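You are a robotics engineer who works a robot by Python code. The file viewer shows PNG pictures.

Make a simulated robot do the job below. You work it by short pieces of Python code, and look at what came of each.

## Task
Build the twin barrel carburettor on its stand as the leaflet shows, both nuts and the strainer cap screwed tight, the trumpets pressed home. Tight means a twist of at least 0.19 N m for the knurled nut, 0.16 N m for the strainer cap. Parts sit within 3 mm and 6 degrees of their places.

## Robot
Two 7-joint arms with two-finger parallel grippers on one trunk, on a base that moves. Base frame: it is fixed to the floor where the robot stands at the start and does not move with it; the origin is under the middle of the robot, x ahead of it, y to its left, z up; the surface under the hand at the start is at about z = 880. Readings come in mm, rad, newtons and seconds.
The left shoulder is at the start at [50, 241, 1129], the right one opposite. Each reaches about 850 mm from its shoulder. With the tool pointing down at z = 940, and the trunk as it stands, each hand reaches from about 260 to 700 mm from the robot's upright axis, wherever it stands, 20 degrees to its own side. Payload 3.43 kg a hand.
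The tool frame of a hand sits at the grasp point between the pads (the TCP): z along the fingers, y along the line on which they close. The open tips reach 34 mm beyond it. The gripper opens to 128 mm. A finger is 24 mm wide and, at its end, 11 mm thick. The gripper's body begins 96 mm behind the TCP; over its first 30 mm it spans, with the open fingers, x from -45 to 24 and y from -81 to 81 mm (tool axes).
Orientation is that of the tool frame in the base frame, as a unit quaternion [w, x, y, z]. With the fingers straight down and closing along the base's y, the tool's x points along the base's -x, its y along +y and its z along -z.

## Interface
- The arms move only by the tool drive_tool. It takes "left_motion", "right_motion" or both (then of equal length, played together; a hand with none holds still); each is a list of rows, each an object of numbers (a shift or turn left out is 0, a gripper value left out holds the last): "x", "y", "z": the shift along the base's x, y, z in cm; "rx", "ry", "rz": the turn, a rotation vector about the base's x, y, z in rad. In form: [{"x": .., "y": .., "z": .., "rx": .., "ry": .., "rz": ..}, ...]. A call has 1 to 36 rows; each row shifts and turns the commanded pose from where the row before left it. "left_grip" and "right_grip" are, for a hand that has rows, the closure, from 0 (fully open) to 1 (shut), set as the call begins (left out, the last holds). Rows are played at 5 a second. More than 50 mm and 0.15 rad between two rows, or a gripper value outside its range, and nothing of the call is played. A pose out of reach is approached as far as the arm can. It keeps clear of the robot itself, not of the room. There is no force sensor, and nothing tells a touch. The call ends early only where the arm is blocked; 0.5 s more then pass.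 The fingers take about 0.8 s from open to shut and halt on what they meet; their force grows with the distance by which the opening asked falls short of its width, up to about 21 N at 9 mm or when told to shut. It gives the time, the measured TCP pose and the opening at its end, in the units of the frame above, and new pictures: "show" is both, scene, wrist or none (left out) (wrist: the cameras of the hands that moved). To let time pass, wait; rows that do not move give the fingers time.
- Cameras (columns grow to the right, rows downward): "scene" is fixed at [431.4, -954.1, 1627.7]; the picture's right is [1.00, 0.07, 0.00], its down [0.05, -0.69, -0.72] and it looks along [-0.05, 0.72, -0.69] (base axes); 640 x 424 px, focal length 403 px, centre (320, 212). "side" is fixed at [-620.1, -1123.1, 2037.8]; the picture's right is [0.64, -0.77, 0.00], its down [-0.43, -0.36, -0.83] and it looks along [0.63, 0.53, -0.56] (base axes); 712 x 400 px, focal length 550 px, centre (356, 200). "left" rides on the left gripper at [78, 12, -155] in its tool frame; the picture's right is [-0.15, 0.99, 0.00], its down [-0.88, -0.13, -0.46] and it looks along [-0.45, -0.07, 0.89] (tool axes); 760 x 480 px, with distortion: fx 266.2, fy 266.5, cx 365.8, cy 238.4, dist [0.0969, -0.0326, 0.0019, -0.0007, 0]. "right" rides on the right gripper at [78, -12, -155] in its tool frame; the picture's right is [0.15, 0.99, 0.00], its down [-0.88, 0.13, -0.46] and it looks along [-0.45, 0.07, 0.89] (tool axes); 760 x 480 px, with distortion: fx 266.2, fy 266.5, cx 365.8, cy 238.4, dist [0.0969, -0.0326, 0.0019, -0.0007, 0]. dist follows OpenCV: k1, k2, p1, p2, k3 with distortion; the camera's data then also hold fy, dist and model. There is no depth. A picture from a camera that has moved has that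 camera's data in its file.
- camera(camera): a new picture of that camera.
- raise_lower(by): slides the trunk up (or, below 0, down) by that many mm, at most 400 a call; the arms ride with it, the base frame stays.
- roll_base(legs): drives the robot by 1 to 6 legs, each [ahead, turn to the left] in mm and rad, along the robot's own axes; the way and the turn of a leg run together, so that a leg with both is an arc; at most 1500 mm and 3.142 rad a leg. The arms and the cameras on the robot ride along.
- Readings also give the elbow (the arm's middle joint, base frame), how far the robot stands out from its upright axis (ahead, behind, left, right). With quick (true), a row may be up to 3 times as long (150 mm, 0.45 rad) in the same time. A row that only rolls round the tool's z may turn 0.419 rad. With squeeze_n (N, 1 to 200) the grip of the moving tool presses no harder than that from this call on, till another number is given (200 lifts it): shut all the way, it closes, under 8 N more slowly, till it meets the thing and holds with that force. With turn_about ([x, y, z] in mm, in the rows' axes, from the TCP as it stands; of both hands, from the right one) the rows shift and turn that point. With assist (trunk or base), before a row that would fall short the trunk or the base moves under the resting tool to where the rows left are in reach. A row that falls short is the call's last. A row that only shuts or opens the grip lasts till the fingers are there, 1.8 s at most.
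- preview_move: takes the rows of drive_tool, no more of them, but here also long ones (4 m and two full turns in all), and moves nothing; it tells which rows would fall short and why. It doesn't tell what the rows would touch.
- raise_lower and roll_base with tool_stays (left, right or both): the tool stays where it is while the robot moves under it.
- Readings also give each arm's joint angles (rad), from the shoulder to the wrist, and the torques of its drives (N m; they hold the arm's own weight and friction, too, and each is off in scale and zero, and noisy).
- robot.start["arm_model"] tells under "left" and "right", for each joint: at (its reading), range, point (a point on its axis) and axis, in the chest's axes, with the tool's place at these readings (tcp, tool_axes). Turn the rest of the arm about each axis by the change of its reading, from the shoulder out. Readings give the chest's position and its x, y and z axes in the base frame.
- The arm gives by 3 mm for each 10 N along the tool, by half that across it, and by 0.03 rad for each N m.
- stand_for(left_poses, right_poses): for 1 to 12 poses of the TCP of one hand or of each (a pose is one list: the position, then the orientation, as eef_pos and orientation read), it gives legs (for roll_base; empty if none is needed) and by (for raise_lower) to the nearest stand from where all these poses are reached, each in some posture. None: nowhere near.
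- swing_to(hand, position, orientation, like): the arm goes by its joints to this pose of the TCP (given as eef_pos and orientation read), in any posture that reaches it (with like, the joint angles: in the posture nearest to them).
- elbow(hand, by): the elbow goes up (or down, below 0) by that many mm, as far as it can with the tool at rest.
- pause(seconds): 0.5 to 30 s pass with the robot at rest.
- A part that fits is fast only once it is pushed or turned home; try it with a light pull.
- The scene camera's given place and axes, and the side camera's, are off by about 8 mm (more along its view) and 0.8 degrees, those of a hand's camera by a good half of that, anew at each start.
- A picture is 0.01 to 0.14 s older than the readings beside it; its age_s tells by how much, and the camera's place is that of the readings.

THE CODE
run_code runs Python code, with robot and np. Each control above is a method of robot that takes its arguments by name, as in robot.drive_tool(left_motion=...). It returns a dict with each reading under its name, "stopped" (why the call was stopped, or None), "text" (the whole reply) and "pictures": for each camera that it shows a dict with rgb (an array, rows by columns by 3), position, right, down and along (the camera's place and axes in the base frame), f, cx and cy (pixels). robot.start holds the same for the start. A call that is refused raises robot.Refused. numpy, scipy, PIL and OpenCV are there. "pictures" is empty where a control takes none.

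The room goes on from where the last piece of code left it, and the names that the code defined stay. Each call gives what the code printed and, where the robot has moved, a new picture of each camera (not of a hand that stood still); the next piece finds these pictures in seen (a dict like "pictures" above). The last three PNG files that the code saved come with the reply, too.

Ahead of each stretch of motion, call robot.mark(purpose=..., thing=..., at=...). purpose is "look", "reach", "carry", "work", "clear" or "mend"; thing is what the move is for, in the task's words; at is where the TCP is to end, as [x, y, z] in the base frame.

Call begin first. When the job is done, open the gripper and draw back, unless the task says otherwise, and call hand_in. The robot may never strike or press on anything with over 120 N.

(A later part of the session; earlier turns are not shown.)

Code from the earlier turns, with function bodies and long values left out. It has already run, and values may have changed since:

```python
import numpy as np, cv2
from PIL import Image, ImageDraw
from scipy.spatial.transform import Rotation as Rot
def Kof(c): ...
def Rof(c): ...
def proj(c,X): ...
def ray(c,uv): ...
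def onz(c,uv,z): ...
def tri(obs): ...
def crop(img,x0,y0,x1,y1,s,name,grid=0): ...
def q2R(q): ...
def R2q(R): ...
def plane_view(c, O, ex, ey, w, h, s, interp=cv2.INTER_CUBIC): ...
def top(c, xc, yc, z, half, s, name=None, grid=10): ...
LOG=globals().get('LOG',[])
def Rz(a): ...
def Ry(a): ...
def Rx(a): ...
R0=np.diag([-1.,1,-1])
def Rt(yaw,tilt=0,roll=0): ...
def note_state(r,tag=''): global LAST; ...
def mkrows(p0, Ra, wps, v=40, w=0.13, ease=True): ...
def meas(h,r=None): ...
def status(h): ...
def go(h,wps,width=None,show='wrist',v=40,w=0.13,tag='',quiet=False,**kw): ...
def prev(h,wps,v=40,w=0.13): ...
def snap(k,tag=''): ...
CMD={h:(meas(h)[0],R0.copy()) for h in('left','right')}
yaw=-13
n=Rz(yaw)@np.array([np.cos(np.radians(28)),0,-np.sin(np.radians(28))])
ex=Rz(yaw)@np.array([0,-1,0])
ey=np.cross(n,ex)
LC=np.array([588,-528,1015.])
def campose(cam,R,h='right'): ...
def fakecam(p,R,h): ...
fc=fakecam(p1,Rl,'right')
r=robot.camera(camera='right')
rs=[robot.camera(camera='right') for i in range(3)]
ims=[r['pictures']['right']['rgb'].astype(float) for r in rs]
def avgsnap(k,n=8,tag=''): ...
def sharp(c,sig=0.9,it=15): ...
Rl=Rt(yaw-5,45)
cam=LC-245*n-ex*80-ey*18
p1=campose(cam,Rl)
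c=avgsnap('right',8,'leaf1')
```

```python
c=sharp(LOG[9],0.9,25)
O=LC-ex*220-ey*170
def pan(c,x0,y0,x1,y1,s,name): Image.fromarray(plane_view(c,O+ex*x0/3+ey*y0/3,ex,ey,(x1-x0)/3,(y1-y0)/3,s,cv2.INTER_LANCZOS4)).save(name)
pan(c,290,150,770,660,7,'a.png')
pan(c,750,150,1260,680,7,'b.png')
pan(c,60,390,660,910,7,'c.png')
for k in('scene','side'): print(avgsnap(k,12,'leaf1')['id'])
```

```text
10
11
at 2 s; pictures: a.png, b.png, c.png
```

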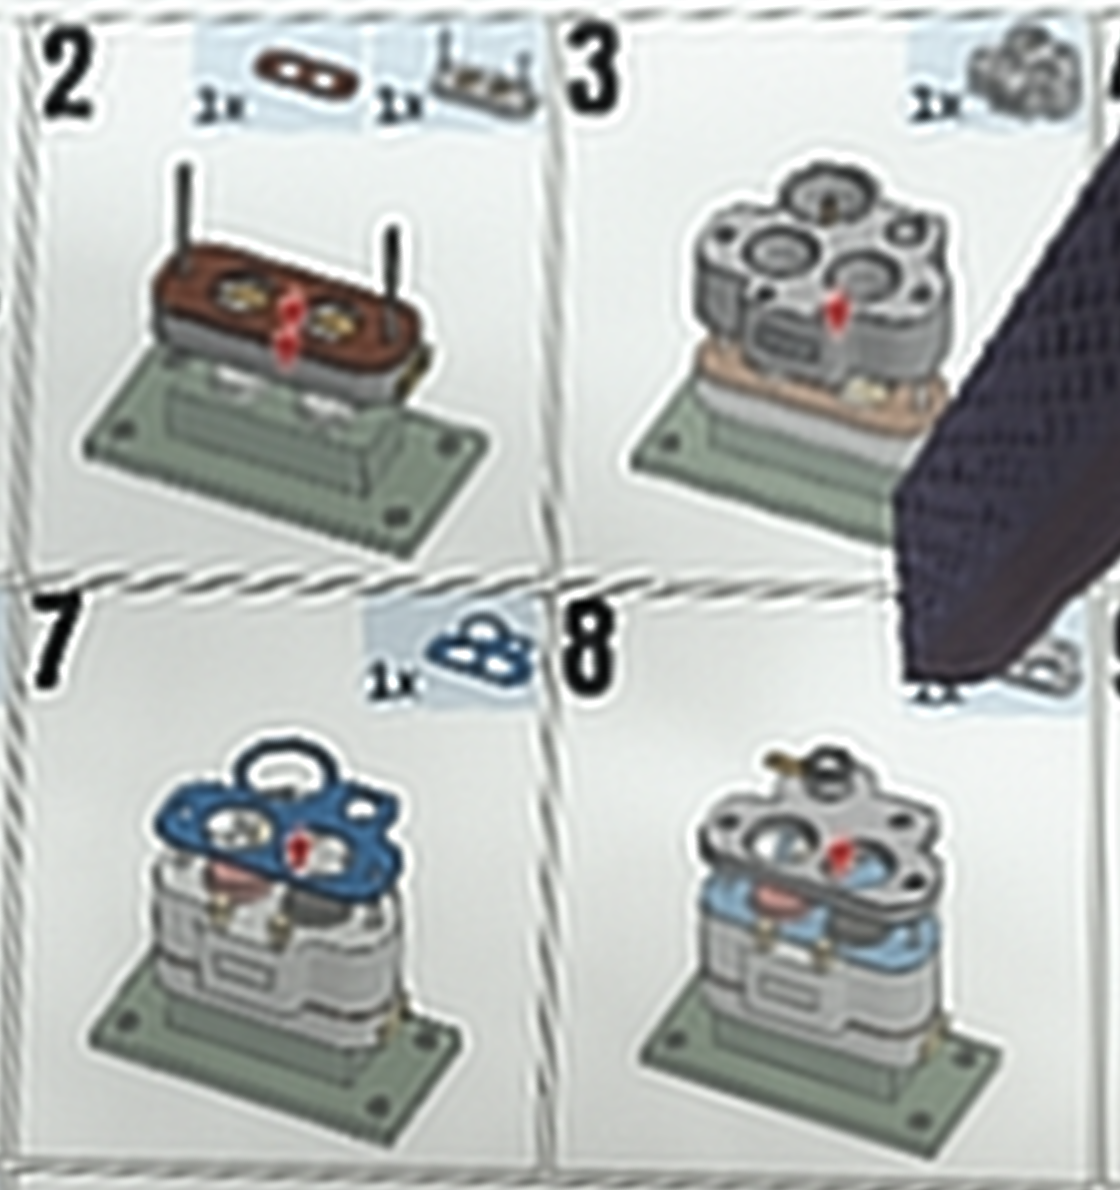

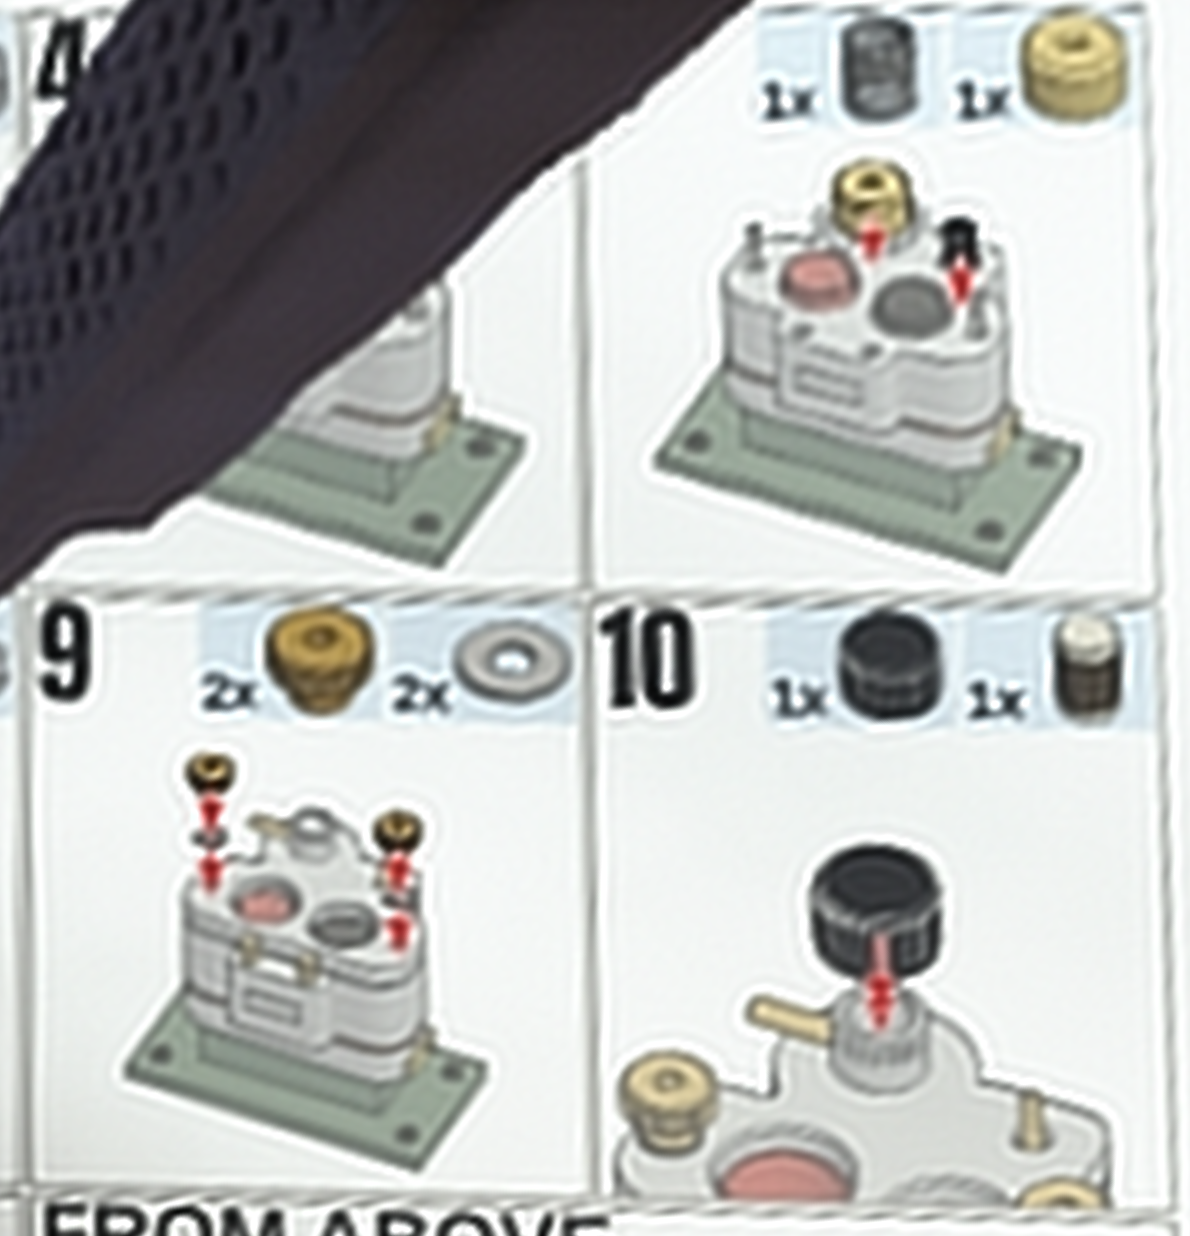

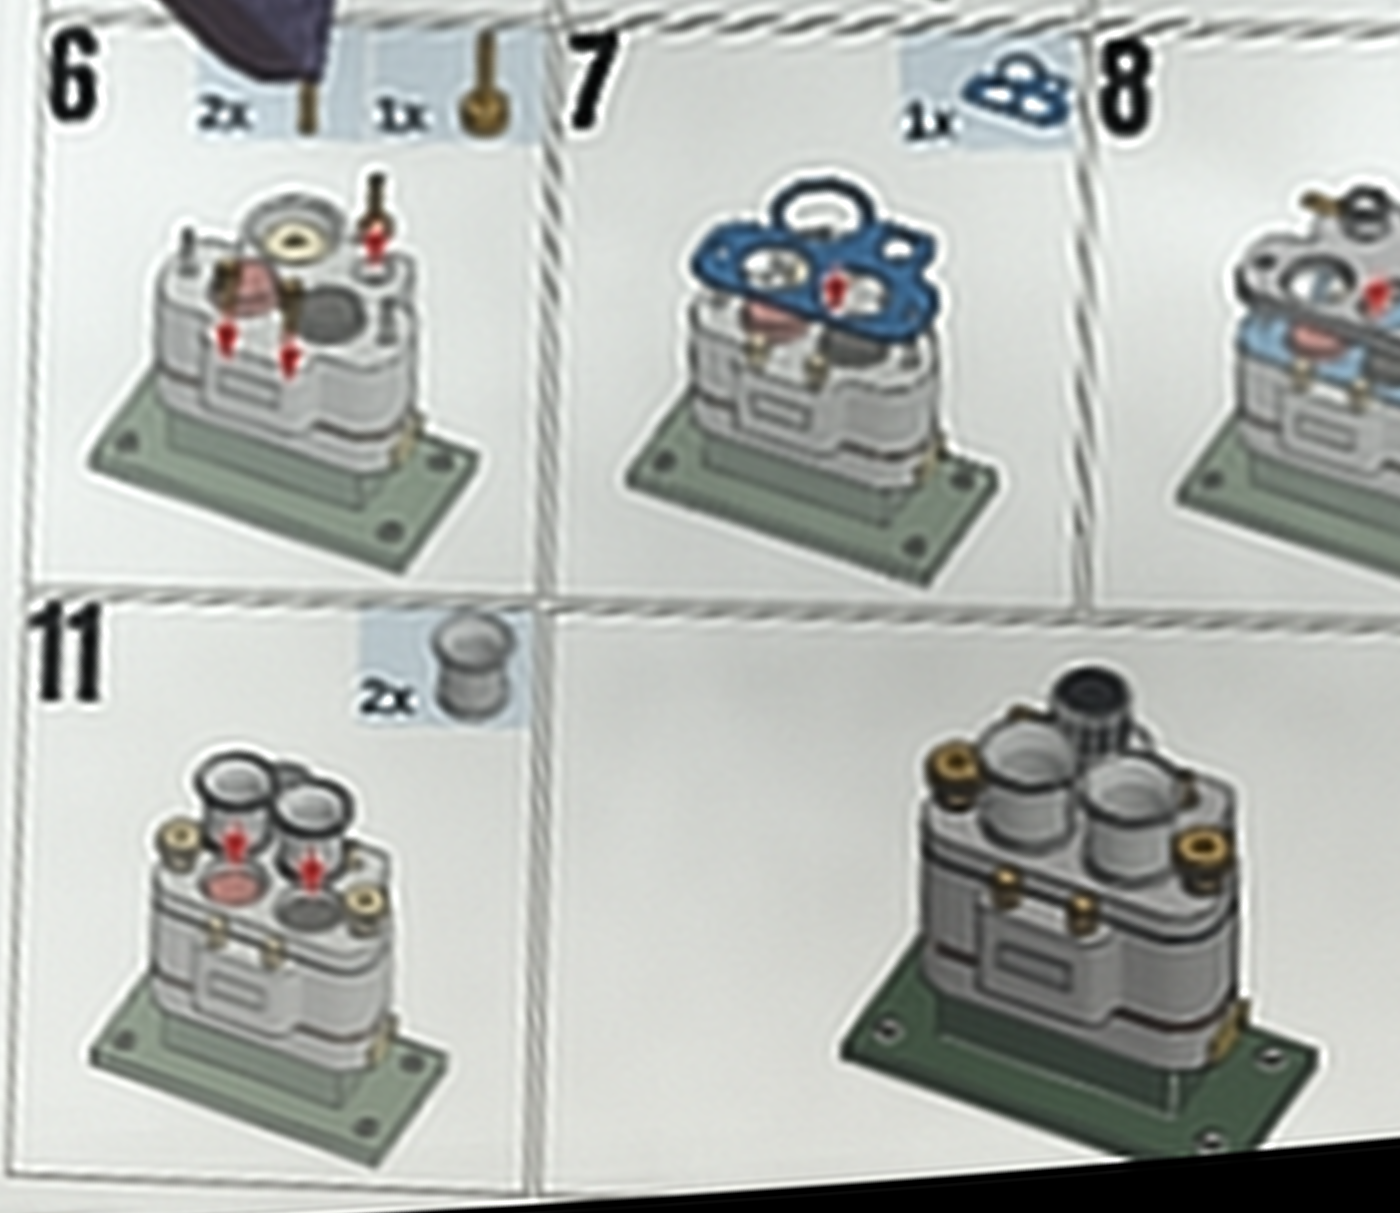

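```python
c=sharp(LOG[4],0.9,25)
pan(c,700,560,1300,950,6,'a.png')
c=sharp(LOG[6],0.7,15)
pan(c,640,50,1300,950,4,'b.png')
c=sharp(LOG[7],0.7,15)
pan(c,640,50,1300,950,4,'c.png')
```

```text
at 2 s; pictures: a.png, b.png, c.png
```

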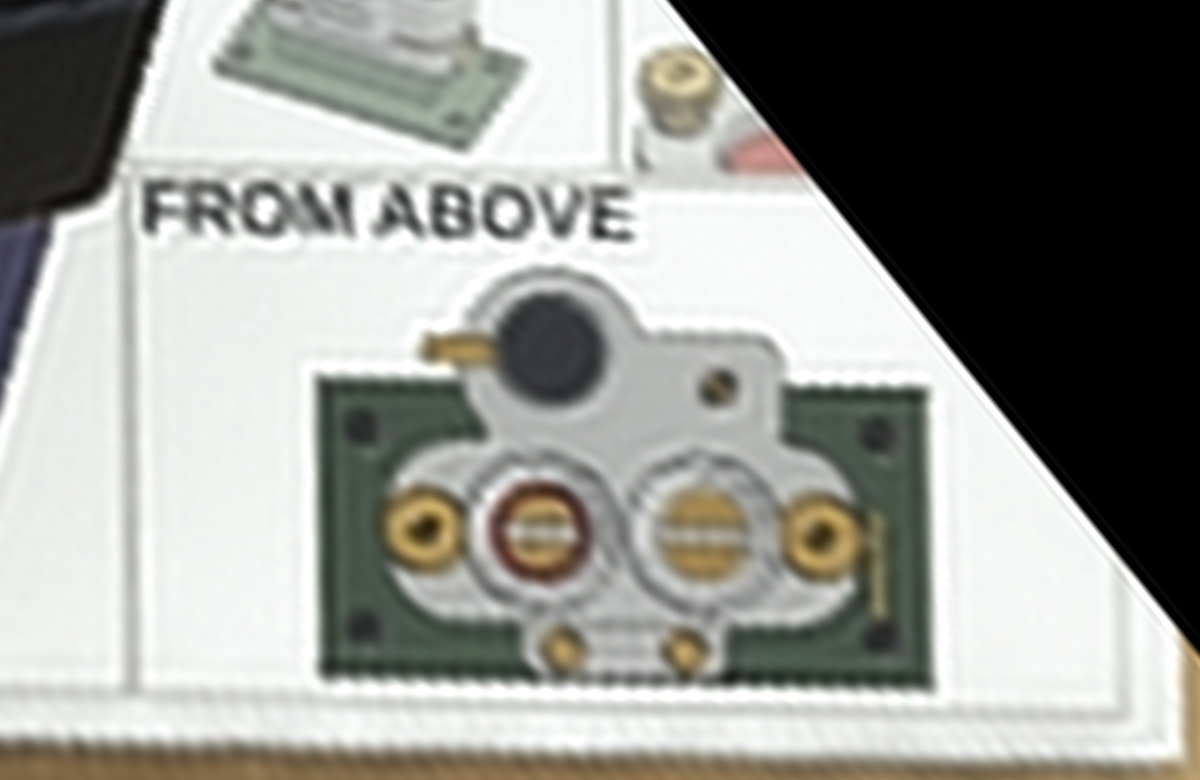

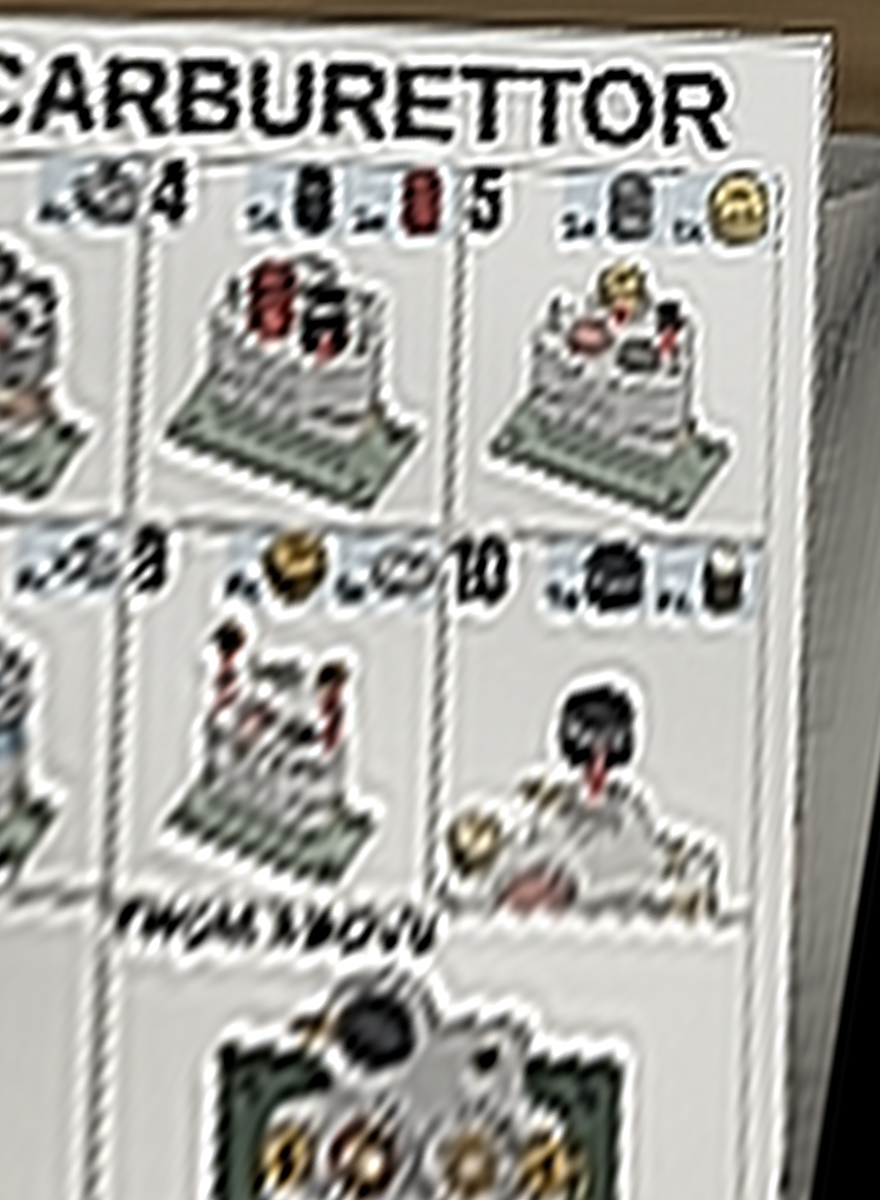

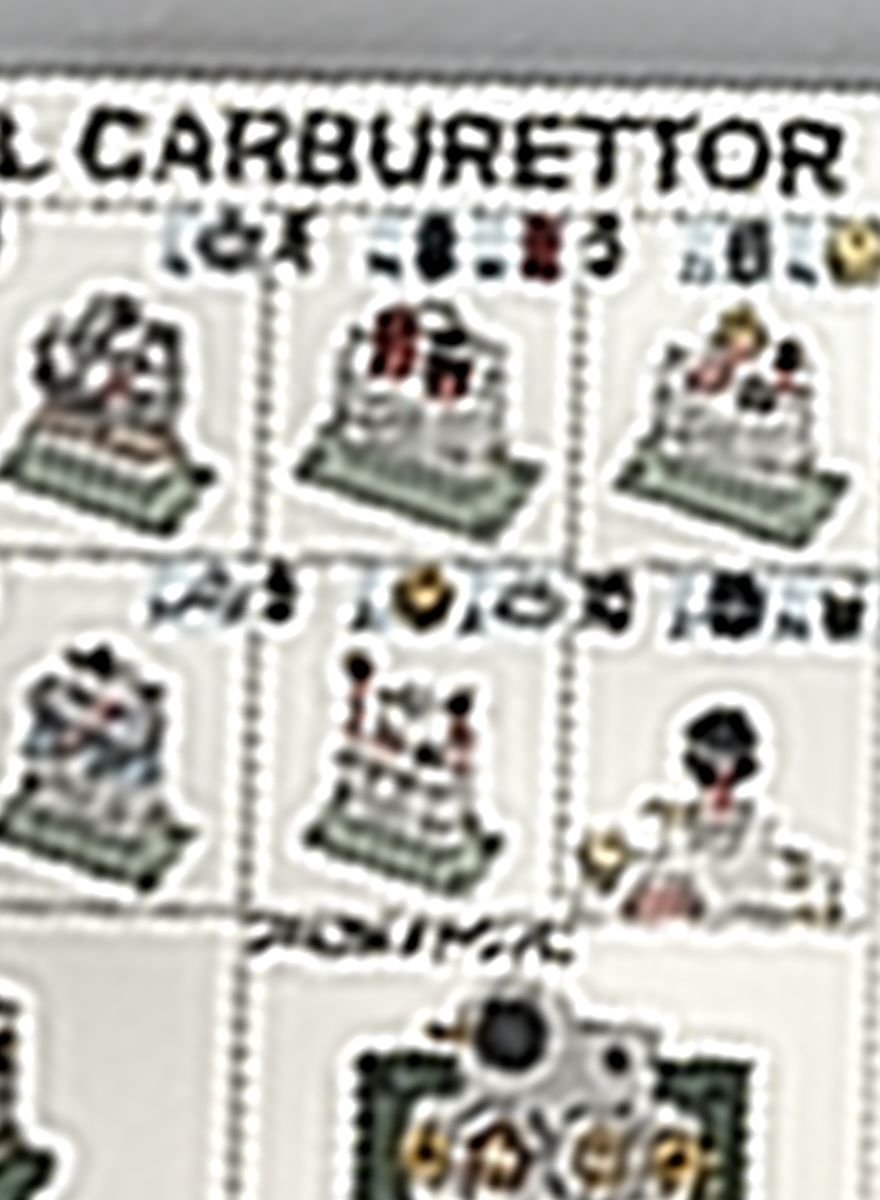

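```python
crop(LOG[10]['rgb'],215,80,505,310,5,'a.png',10)
crop(LOG[11]['rgb'],215,155,425,345,6,'b.png',10)
crop(LOG[5]['rgb'],130,110,570,320,3,'c.png',20)
```

```text
at 2 s; pictures: a.png, b.png, c.png
```

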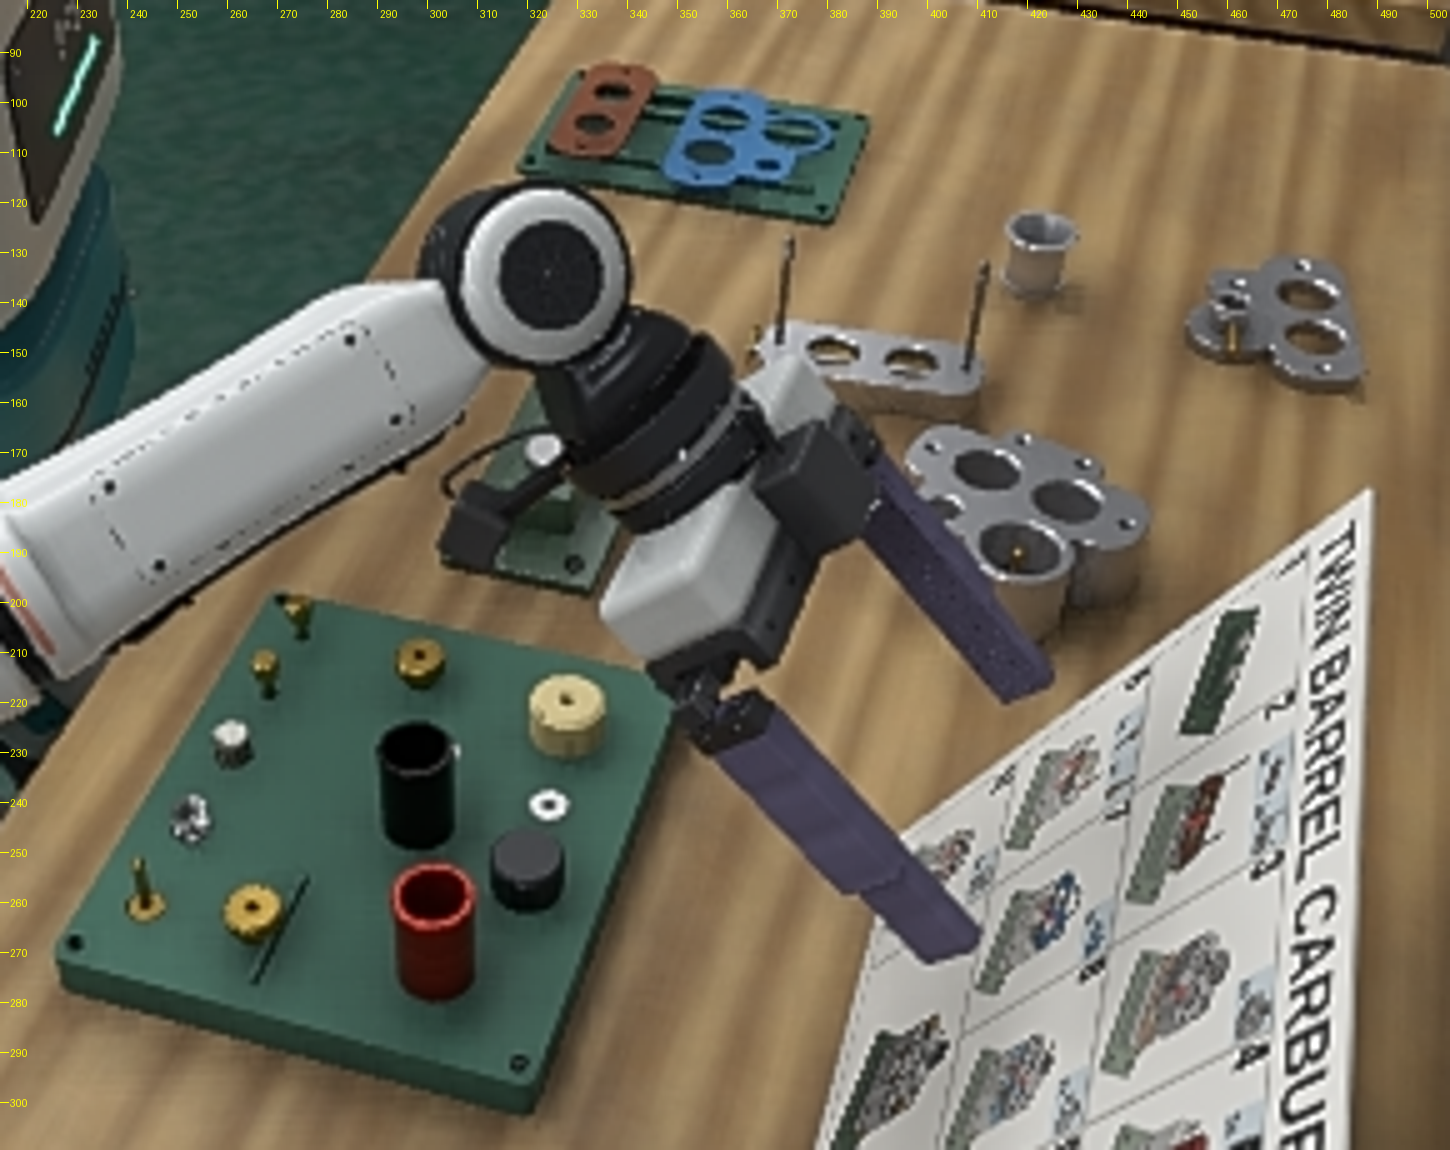

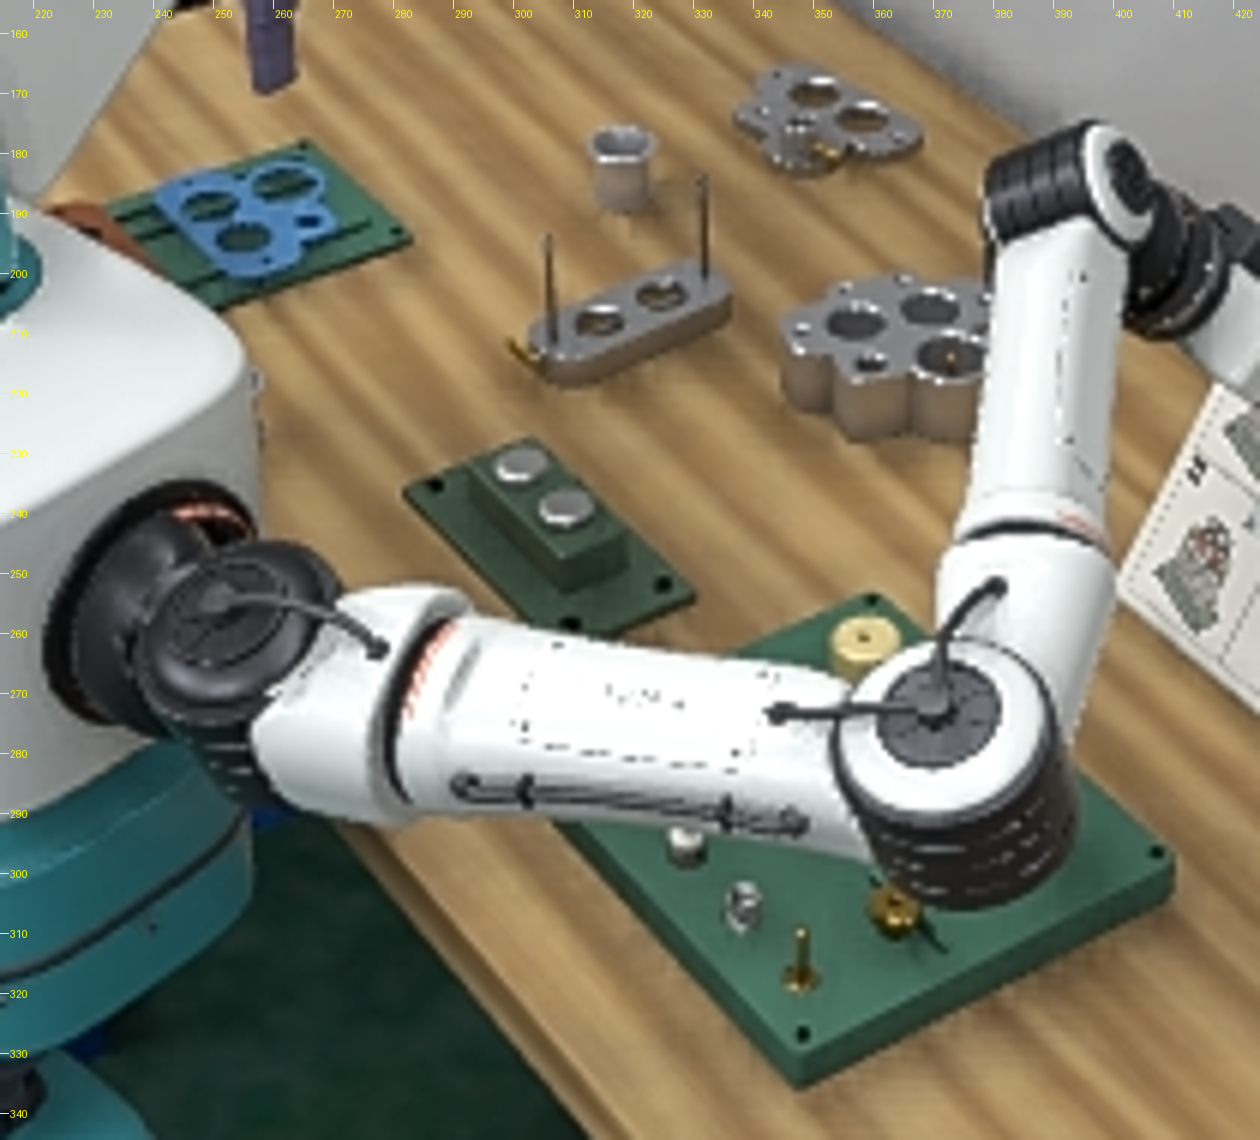

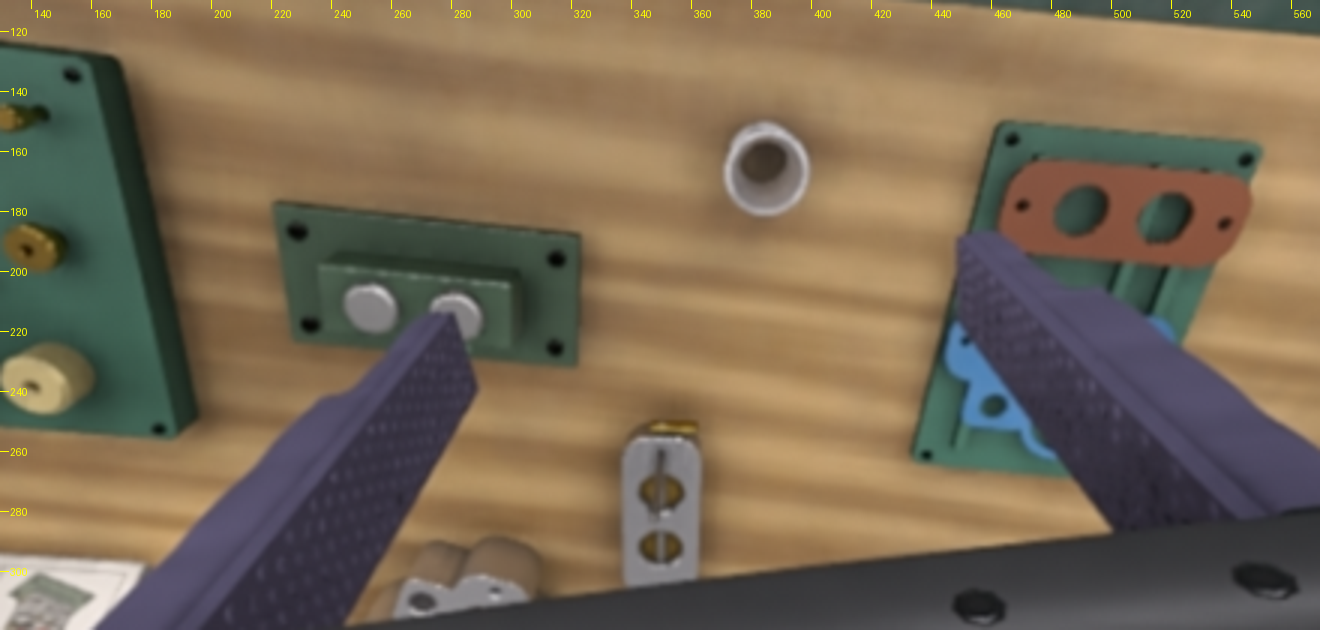

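```python
open('/workdir/ba.py','w').write('''
from scipy.optimize import least_squares
from scipy.sparse import lil_matrix
import scipy.ndimage as ndi
OBS=globals().get('OBS',{})      # (img id, name) -> (uv, sigma)
PTS=globals().get('PTS',{})
HE=globals().get('HE',{k:np.zeros(6) for k in('left','right','scene','side')})
DP=globals().get('DP',{})        # per-pose correction
SAMEZ=globals().get('SAMEZ',[])
NOM={}
for k,i in(('right',1),('left',2)):
    c0=LOG[i]; R_=q2R(c0['tq']); NOM[k]=(R_.T@(c0['position']-c0['tp']),Rof(c0)@R_)
def pkey(c): return (c['name'],)+tuple(np.round(c['tp'],1))+tuple(np.round(c['tq'],3))
def rv(v): return Rot.from_rotvec(np.radians(v)).as_matrix()
def toolpose(c,dp=None):
    # tool pose of a hand picture, from the camera axes (more digits)
    if '_tp' not in c:
        Rt_=Rof(c).T@NOM[c['name']][1]; c['_tR']=Rt_; c['_tp']=np.array(c['tp'],float)
    if dp is None: dp=DP.get(pkey(c),np.zeros(6))
    return c['_tp']+dp[:3], rv(dp[3:])@c['_tR']
def cal(c,he=None,dp=None):
    if isinstance(c,(int,np.integer)): c=LOG[c]
    k=c['name']; he=HE[k] if he is None else he; d=dict(c)
    if k in NOM:
        p,R=toolpose(c,dp)
        d['position']=p+R@(NOM[k][0]+he[:3]); M=NOM[k][1]@rv(he[3:]).T@R.T
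    else:
        d['position']=np.array(c['position'])+he[:3]; M=Rof(c)@rv(he[3:]).T
    d['right'],d['down'],d['along']=M
    return d
def gray(c): return c.get('f32',c['rgb']).astype(np.float32).mean(2)
def blob(i,uv,r=3.5,sign=-1):
    g=gray(LOG[i])*sign; u,v=uv
    for it in range(8):
        a=np.arange(-r-1,r+1.01,0.25); X,Y=np.meshgrid(a,a); rr=np.hypot(X,Y)
        z=ndi.map_coordinates(g,[v+Y,u+X],order=1); bg=np.median(z[(rr>r-.5)&(rr<r+1)]); pk=z[rr<r].max()
        w=np.clip((z-bg)/(pk-bg)-0.3,0,0.4)*(rr<r); u+=(w*X).sum()/w.sum(); v+=(w*Y).sum()/w.sum()
    return np.array([u,v])
def addobs(i,d,x0=0,y0=0,s=1,sig=0.5):
    for n,xy in d.items():
        uv=np.array([x0+xy[0]/s-.5,y0+xy[1]/s-.5]) if s!=1 else np.array(xy[:2],float); sg=sig
        if len(xy)>2:
            uv2=blob(i,uv,xy[2]); 
            if np.linalg.norm(uv2-uv)<2: uv=uv2; sg=0.25
        OBS[(i,n)]=(uv,sg)
def bundle(verbose=True,sp=0.35,sr=0.06):
    from collections import Counter
    cnt=Counter(n for i,n in OBS); inz={n for g in SAMEZ for n in g}
    names=sorted(n for n in cnt if len({tuple(np.round(LOG[i]['position'])) for i,m in OBS if m==n})>1 or (n in inz and n in PTS))
    for n in names:
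        if n not in PTS: PTS[n]=tri([(cal(i),OBS[(i,m)][0]) for i,m in OBS if m==n])[0]
    ids=sorted({i for i,n in OBS if n in names}); pk=sorted({pkey(LOG[i]) for i in ids if LOG[i]['name'] in NOM})
    ks=['left','right','scene','side']; ix={n:j for j,n in enumerate(names)}
    x0=np.concatenate([HE[k] for k in ks]+[DP.get(p,np.zeros(6)) for p in pk]+[PTS[n] for n in names]); o=24+6*len(pk)
    per={i:[n for (j,n) in OBS if j==i and n in ix] for i in ids}
    UV={i:np.array([OBS[(i,n)][0] for n in per[i]]) for i in ids}; SG={i:np.array([OBS[(i,n)][1] for n in per[i]])[:,None] for i in ids}
    pri=np.concatenate([[3,3,3,.35,.35,.35]]*2+[[10,10,10,.8,.8,.8]]*2+[[sp]*3+[sr]*3]*len(pk))
    SZ=[[ix[n] for n in g if n in ix] for g in SAMEZ]; SZ=[g for g in SZ if len(g)>1]
    def res(x,raw=False):
        X=x[o:].reshape(-1,3); out=[]; rw={}
        for i in ids:
            c=LOG[i]; k=ks.index(c['name']); dp=None
            if k<2: j=pk.index(pkey(c)); dp=x[24+6*j:30+6*j]
            e=proj(cal(c,x[6*k:6*k+6],dp),X[[ix[n] for n in per[i]]])-UV[i]; rw[i]=e
            e=e/SG[i]; m=np.linalg.norm(e,axis=1)[:,None]; e=e*np.sqrt(np.where(m>2,(4*m-4)/np.maximum(m,1e-9)**2,1))
            out.append(e.ravel())
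        if raw: return rw
        out.append(x[:o]/pri)
        for g in SZ: out.append((X[g,2]-X[g,2].mean())/0.1)
        return np.concatenate(out)
    nr=len(res(x0)); Sp=lil_matrix((nr,len(x0)),dtype=int); r=0
    for i in ids:
        c=LOG[i]; k=ks.index(c['name'])
        for n in per[i]:
            Sp[r:r+2,6*k:6*k+6]=1; Sp[r:r+2,o+3*ix[n]:o+3*ix[n]+3]=1
            if k<2: j=pk.index(pkey(c)); Sp[r:r+2,24+6*j:30+6*j]=1
            r+=2
    for j in range(o): Sp[r,j]=1; r+=1
    for g in SZ:
        for a in g:
            for b in g: Sp[r,o+3*b+2]=1
            r+=1
    from scipy.optimize._numdiff import approx_derivative,group_columns
    Sp=Sp.tocsr(); gr=group_columns(Sp); x=x0.copy(); lam=1e-6; f=res(x)
    for it in range(25):
        J=approx_derivative(res,x,method='2-point',abs_step=1e-4,sparsity=(Sp,gr),f0=f).toarray(); H=J.T@J
        for t in range(8):
            dx=-np.linalg.solve(H+lam*np.diag(np.diag(H))+1e-9*np.eye(len(x)),J.T@f); f2=res(x+dx)
            if f2@f2<=f@f: break
            lam*=10
        gain=f@f-f2@f2; x=x+dx; f=f2; lam=max(lam/10,1e-9)
        if gain<1e-3: break
    sd=np.sqrt(np.diag(np.linalg.inv(H+1e-9*np.eye(len(x)))))
    for j,k in enumerate(ks): HE[k]=x[6*j:6*j+6]
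    for j,p in enumerate(pk): DP[p]=x[24+6*j:30+6*j]
    global PSD
    PSD={}
    for n in names: PTS[n]=x[o+3*ix[n]:o+3*ix[n]+3]; PSD[n]=sd[o+3*ix[n]:o+3*ix[n]+3]
    if verbose:
        print('chi2',round(f@f,1),'dof',nr-len(x))
        for j,k in enumerate(ks): print(k,HE[k],'sd',sd[6*j:6*j+6])
        rw=res(x,True)
        for i in ids[-8:] if verbose==1 else ids:
            c=LOG[i]; m=np.linalg.norm(rw[i],axis=1)
            print(i,c['name'],'n',len(m),'rms %.2f'%np.sqrt((m**2).mean()),DP[pkey(c)] if c['name'] in NOM else '',[(n,round(float(e),1)) for n,e in zip(per[i],m) if e>3*OBS[(i,n)][1]])
def show(*pre):
    for n in sorted(PTS):
        if n.startswith(pre): print(n,PTS[n],PSD.get(n,''))
''')
exec(open('/workdir/ba.py').read())
addobs(10,dict(T_nl=(282,599),T_nr=(75,943,3),T_fr=(519,1063,3),S_fr=(573,564,3),G_nr=(531,160),G_fr=(823,209),G_fl=(862,120),P_r=(543,449),nut1=(420,655),nut2=(252,907),flo=(567,699),wa2=(549,804),red=(434,894),blk=(415,748),cap=(527,852),
 tb0_tR=(791,238),tb0_tL=(986,263),tb0_bR=(833,350),tb0_bL=(911,360),b0_bR=(988,469),b0_bL=(1067,500),b0_sR=(932,446),b0_sL=(1126,523),b0_jR=(1025,439),b0_jL=(1085,463),b0_pin=(1017,553),
 c0_bR=(1306,294),c0_bL=(1314,338),c0_boss=(1230,300),tr2=(1041,230),sp0_bL=(612,91),sp0_bR=(595,124),g0_bL=(724,117),g0_bR=(708,152),g0_fl=(796,132),g0_pu=(768,164)),215,80,5)
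addobs(11,dict(S_nl=(436,485,2.5),S_fr=(664,584,2.5),S_nr=(571,624),T_fl=(872,600),T_fr=(1157,852),T_nr=(803,1033,2.5),G_fr=(396,231),G_fl=(303,147),P_l=(520,463),P_r=(565,507),flo=(864,637),
 tb0_tR=(549,236),tb0_tL=(702,175),tb0_bR=(599,319),tb0_bL=(661,294),b0_bR=(857,323),b0_bL=(931,308),b0_sR=(801,328),b0_jR=(845,290),b0_jL=(903,279),b0_pin=(950,357),b0_pu=(871,364),c0_bR=(816,92),c0_bL=(863,116),tr2=(622,144),g0_bL=(208,205),g0_bR=(244,238),g0_fl=(286,183),g0_pu=(311,221)),215,155,6)
addobs(5,dict(T_nl=(72,75,4.5),T_fl=(159,429,3),S_nr=(297,231,5),S_fr=(310,325,5),S_nl=(557,259,5),S_fl=(555,347,4.5),P_r=(370,308),G_nr=(1012,139,4),G_nl=(1246,160,4),G_fr=(926,455,3.2),nut1=(27,249),flo=(31,386),b0_sR=(496,591),b0_pu=(422,601),tb0_bR=(661,491),tb0_bL=(660,546),sp0_bR=(1081,210),sp0_bL=(1166,218),g0_pu=(993,405),tr1=(766,172)),130,110,3)
addobs(4,dict(T_nl=(1070,338),T_fl=(783,944,3.6),T_fr=(97,688,4.5),S_fr=(1086,844,5.5),nut1=(835,613,5),nut2=(249,271,6),flo=(697,834),wa1=(670,625),wa2=(562,774),red=(160,612),blk=(489,606)),170,0,4)
addobs(4,dict(S_nr=(464,173,5.5),S_nl=(554,211,5),P_r=(492,214),P_l=(522,226),G_fr=(627,318,4),tr1=(683,206)),sig=1)
SAMEZ+=[['T_nl','T_nr','T_fl','T_fr'],['S_nl','S_nr','S_fl','S_fr'],['P_l','P_r'],['G_nl','G_nr','G_fl','G_fr'],['b0_bL','b0_bR','b0_sL','b0_sR','b0_jR','b0_jL','b0_pu'],['tb0_bR','tb0_bL'],['tb0_tR','tb0_tL'],['c0_bR','c0_bL'],['g0_bL','g0_bR','g0_fl','g0_pu'],['sp0_bL','sp0_bR']]
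bundle(); show('')
```

```text
chi2 39.8 dof 105
left [ 3.08  0.6  -3.31 -0.02  0.06  0.25] sd [2.42 2.63 2.31 0.21 0.22 0.21]
right [-1.59 -0.68  3.81 -0.5  -0.11  0.04] sd [2.34 2.33 2.27 0.17 0.26 0.2 ]
scene [ 6.06 -4.85  3.81 -0.39 -0.1  -1.08] sd [4.65 4.98 4.77 0.19 0.24 0.21]
side [10.37  5.71  1.62  0.21 -0.65  0.19] sd [6.94 7.02 7.51 0.2  0.24 0.22]
4 right n 16 rms 0.30 [ 0.02 -0.01 -0.05  0.02 -0.   -0.  ] []
5 left n 18 rms 0.23 [-0.04  0.01  0.05  0.    0.   -0.01] []
10 scene n 33 rms 0.27  []
11 side n 29 rms 0.26  []
G_fl [610.47 388.46 884.12] [4.29 5.04 3.83]
G_fr [577.34 263.25 884.13] [3.75 3.69 3.82]
G_nr [371.93 316.28 884.12] [2.99 3.78 3.83]
P_l [414.15 -15.96 923.5 ] [3.   2.88 3.32]
P_r [401.81 -62.18 923.5 ] [2.71 2.47 3.32]
S_fr [ 419.32 -119.1   888.61] [2.74 2.41 3.33]
S_nl [399.69  42.06 888.6 ] [2.76 2.63 3.33]
S_nr [ 361.81 -104.02  888.61] [2.62 2.38 3.33]
T_fl [ 469.03 -227.86  904.73] [2.89 2.47 3.26]
T_fr [ 408.34 -461.75  904.74] [2.87 2.96 3.26]
T_nl [ 264.76 -173.98  904.73] [2.54 2.35 3.26]
T_nr [ 204.2  -407.94  904.73] [2.67 2.81 3.26]
b0_bL [688.13 -90.85 922.8 ] [3.86 3.37 3.45]
b0_bR [647.59 -66.48 922.8 ] [3.69 3.31 3.45]
b0_jL [702.44 -57.6  922.8 ] [3.94 3.47 3.45]
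b0_jR [671.22 -37.79 922.8 ] [3.81 3.43 3.45]
b0_pin [ 656.58 -132.07  920.19] [4.   4.18 4.55]
b0_pu [ 619.23 -100.21  922.8 ] [3.56 2.85 3.44]
b0_sR [618.76 -46.99 922.81] [3.48 2.83 3.44]
blk [ 351.97 -327.    955.6 ] [2.59 2.54 3.4 ]
c0_bL [877.97 121.18 889.24] [5.41 5.47 4.75]
c0_bR [883.3  168.8  889.24] [5.49 5.7  4.75]
flo [ 420.07 -264.13  928.55] [2.75 2.5  3.31]
g0_bL [509.83 369.13 892.97] [3.93 4.85 3.95]
g0_bR [497.96 320.23 892.97] [3.8  4.6  3.95]
g0_fl [561.03 350.96 892.97] [4.06 4.85 3.95]
g0_pu [539.46 304.96 892.97] [3.74 3.94 3.95]
nut1 [ 344.9  -229.84  921.75] [2.55 2.38 3.31]
nut2 [ 284.46 -396.37  921.68] [2.6  2.72 3.44]
red [ 367.71 -413.18  956.62] [2.69 2.8  3.26]
sp0_bL [428.18 400.12 893.98] [3.48 4.75 4.48]
sp0_bR [415.88 352.72 893.98] [3.34 4.33 4.48]
tb0_bL [618.08  68.01 898.67] [3.64 3.05 3.59]
tb0_bR [571.37  76.95 898.67] [3.44 2.99 3.59]
tb0_tL [651.97  61.71 974.1 ] [3.92 4.19 3.74]
tb0_tR [539.52  82.85 974.11] [3.5  4.01 3.74]
tr1 [359.16 174.27 920.45] [2.83 3.03 3.64]
tr2 [709.68 186.85 919.85] [4.6  5.59 4.75]
wa2 [ 413.99 -313.19  905.49] [2.82 2.6  3.61]
at 2 s; pictures: none, as the robot has not moved
```

```python
Sc=cal(10); Dc=cal(11)
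for uv in [(241,140),(240,155),(238,110),(237,85),(236,165),(225,170)]:
    d=ray(Sc,uv)[0]; p=Sc['position']
    print(uv,[np.round(p+d*(y-p[1])/d[1]) for y in(-50,0,80)])
print(onz(Sc,[(124,382),(200,268),(300,115),(331,70),(506,92),(512,400)],879))
print(onz(cal(5),[(0,57),(300,93),(699,135)],879))
def pose(p,R): return [float(x) for x in p]+[float(x) for x in R2q(R)]
print(robot.stand_for(left_poses=[pose([865,140,913],Rt(-96))]))
print(robot.stand_for(left_poses=[pose([710,187,930],Rt(-15))]))
print(robot.stand_for(right_poses=[pose([650,-80,935],Rt(-31))]))
print(robot.stand_for(left_poses=[pose([850,140,913],Rt(-6,30))]))
crop(LOG[7]['rgb'],110,60,330,400,3,'a.png',20)
crop(LOG[6]['rgb'],100,20,330,300,4,'b.png',20)
```

```text
(241, 140) [array([ 174.,  -50., 1005.]), array([160.,   0., 970.]), array([137.,  80., 915.])]
(240, 155) [array([165., -50., 954.]), array([150.,  -0., 917.]), array([126.,  80., 857.])]
(238, 110) [array([ 179.,  -50., 1096.]), array([ 165.,    0., 1067.]), array([ 142.,   80., 1020.])]
(237, 85) [array([ 186.,  -50., 1165.]), array([ 173.,   -0., 1139.]), array([ 150.,   80., 1098.])]
(236, 165) [array([148., -50., 918.]), array([132.,   0., 879.]), array([107.,  80., 816.])]
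(225, 170) [array([113., -50., 899.]), array([ 95.,   0., 858.]), array([ 66.,  80., 794.])]
[[  56.63 -662.34  879.  ]
 [ 127.19 -391.8   879.  ]
 [ 300.04  297.75  879.  ]
 [ 397.5   660.52  879.  ]
 [1075.7   509.19  879.  ]
 [ 769.9  -656.28  879.  ]]
[[ 132.43 -358.39  879.  ]
 [ 237.54   57.5   879.  ]
 [ 399.56  678.02  879.  ]]
{'stopped': None, 'text': 'legs: [[0.0, 1.326], [309.2, 0.0], [0.0, -2.897]]\nby: 0.0', 'legs': [[0.0, 1.326], [309.2, 0.0], [0.0, -2.897]], 'by': 0.0, 'pictures': {}}
{'stopped': None, 'text': 'legs: [[0.0, -1.047]]\nby: 0.0', 'legs': [[0.0, -1.047]], 'by': 0.0, 'pictures': {}}
{'stopped': None, 'text': 'legs: [[0.0, -1.571], [-75.0, 0.0], [0.0, 2.094]]\nby: 0.0', 'legs': [[0.0, -1.571], [-75.0, 0.0], [0.0, 2.094]], 'by': 0.0, 'pictures': {}}
{'stopped': None, 'text': 'legs: [[0.0, -1.047]]\nby: 0.0', 'legs': [[0.0, -1.047]], 'by': 0.0, 'pictures': {}}
at 2 s; pictures: scene, side, a.png, b.png
```

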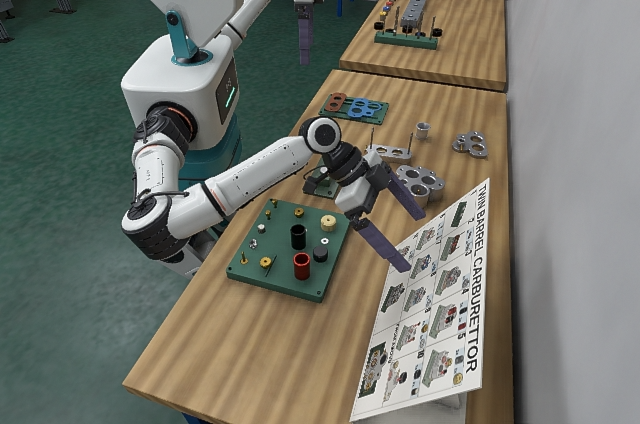

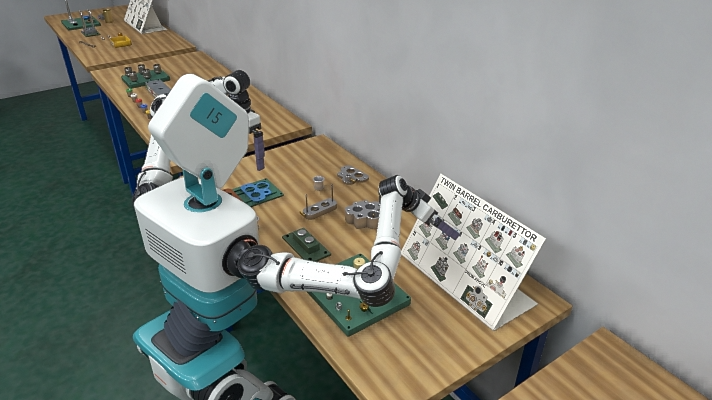

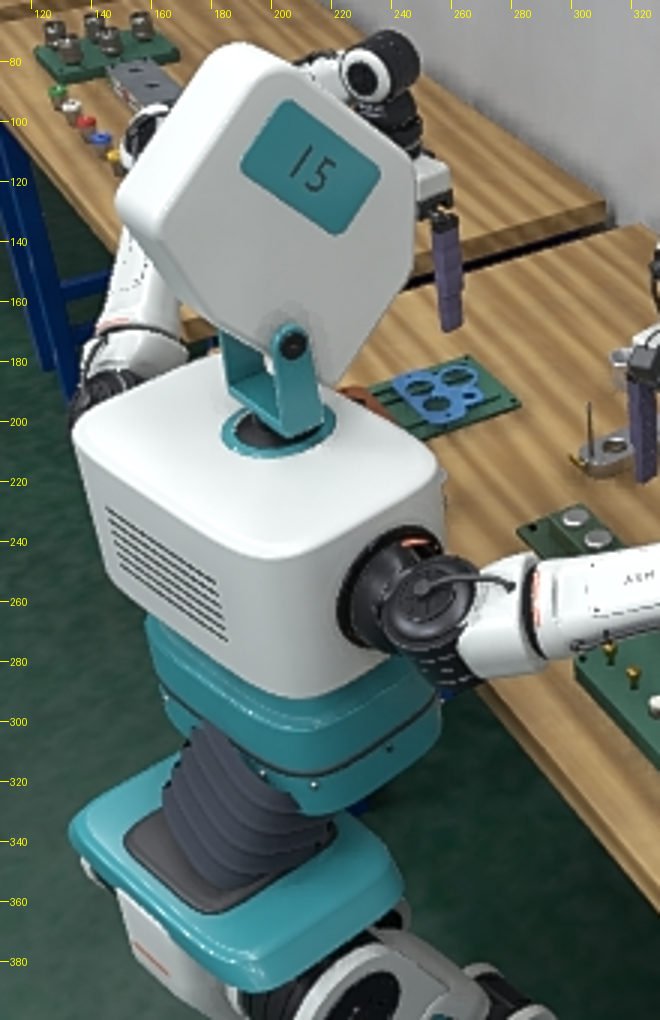

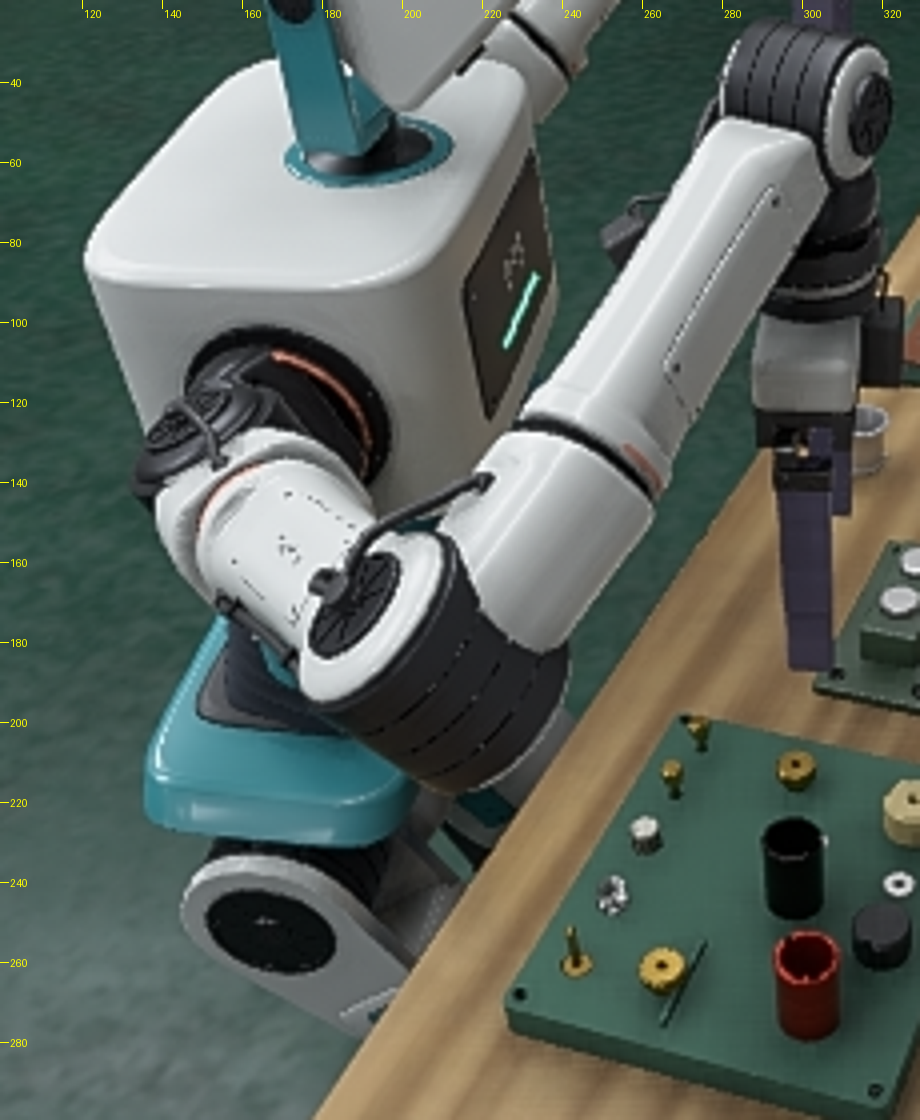

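```python
def rrect(x0,x1,hy,r,z,n=8):
    pts=[]
    for cx,cy,a0 in[(x1-r,hy-r,0),(x0+r,hy-r,90),(x0+r,-hy+r,180),(x1-r,-hy+r,270)]:
        for a in np.radians(np.linspace(a0,a0+90,n)): pts.append([cx+r*np.cos(a),cy+r*np.sin(a),z])
    return np.array(pts+[pts[0]])
def overlay(c,curves,box,s,name=None,grid=0,col=(255,0,0)):
    x0,y0,x1,y1=box; im=crop(c['rgb'],x0,y0,x1,y1,s,'/workdir/tmp.jpg',grid); d=ImageDraw.Draw(im)
    for cv in curves:
        uv=(proj(c,cv)-[x0-.5,y0-.5])*s
        if len(uv)==1: u,v=uv[0]; d.line([(u-4,v),(u+4,v)],fill=col); d.line([(u,v-4),(u,v+4)],fill=col)
        else: d.line([tuple(x) for x in uv],fill=col)
    if name: im.save(name)
    return im
cv=[rrect(-100,135,135,45,z) for z in(880,940,1000)]+[rrect(-170,90,150,45,z) for z in(700,)]
overlay(cal(11),cv,(120,200,300,400),6,'a.png',10)
overlay(cal(10),cv,(110,80,280,290),6,'b.png',10)
overlay(cal(5),cv,(60,0,420,120),4,'c.png',20)
```

```text
at 2 s; pictures: a.png, b.png, c.png
```

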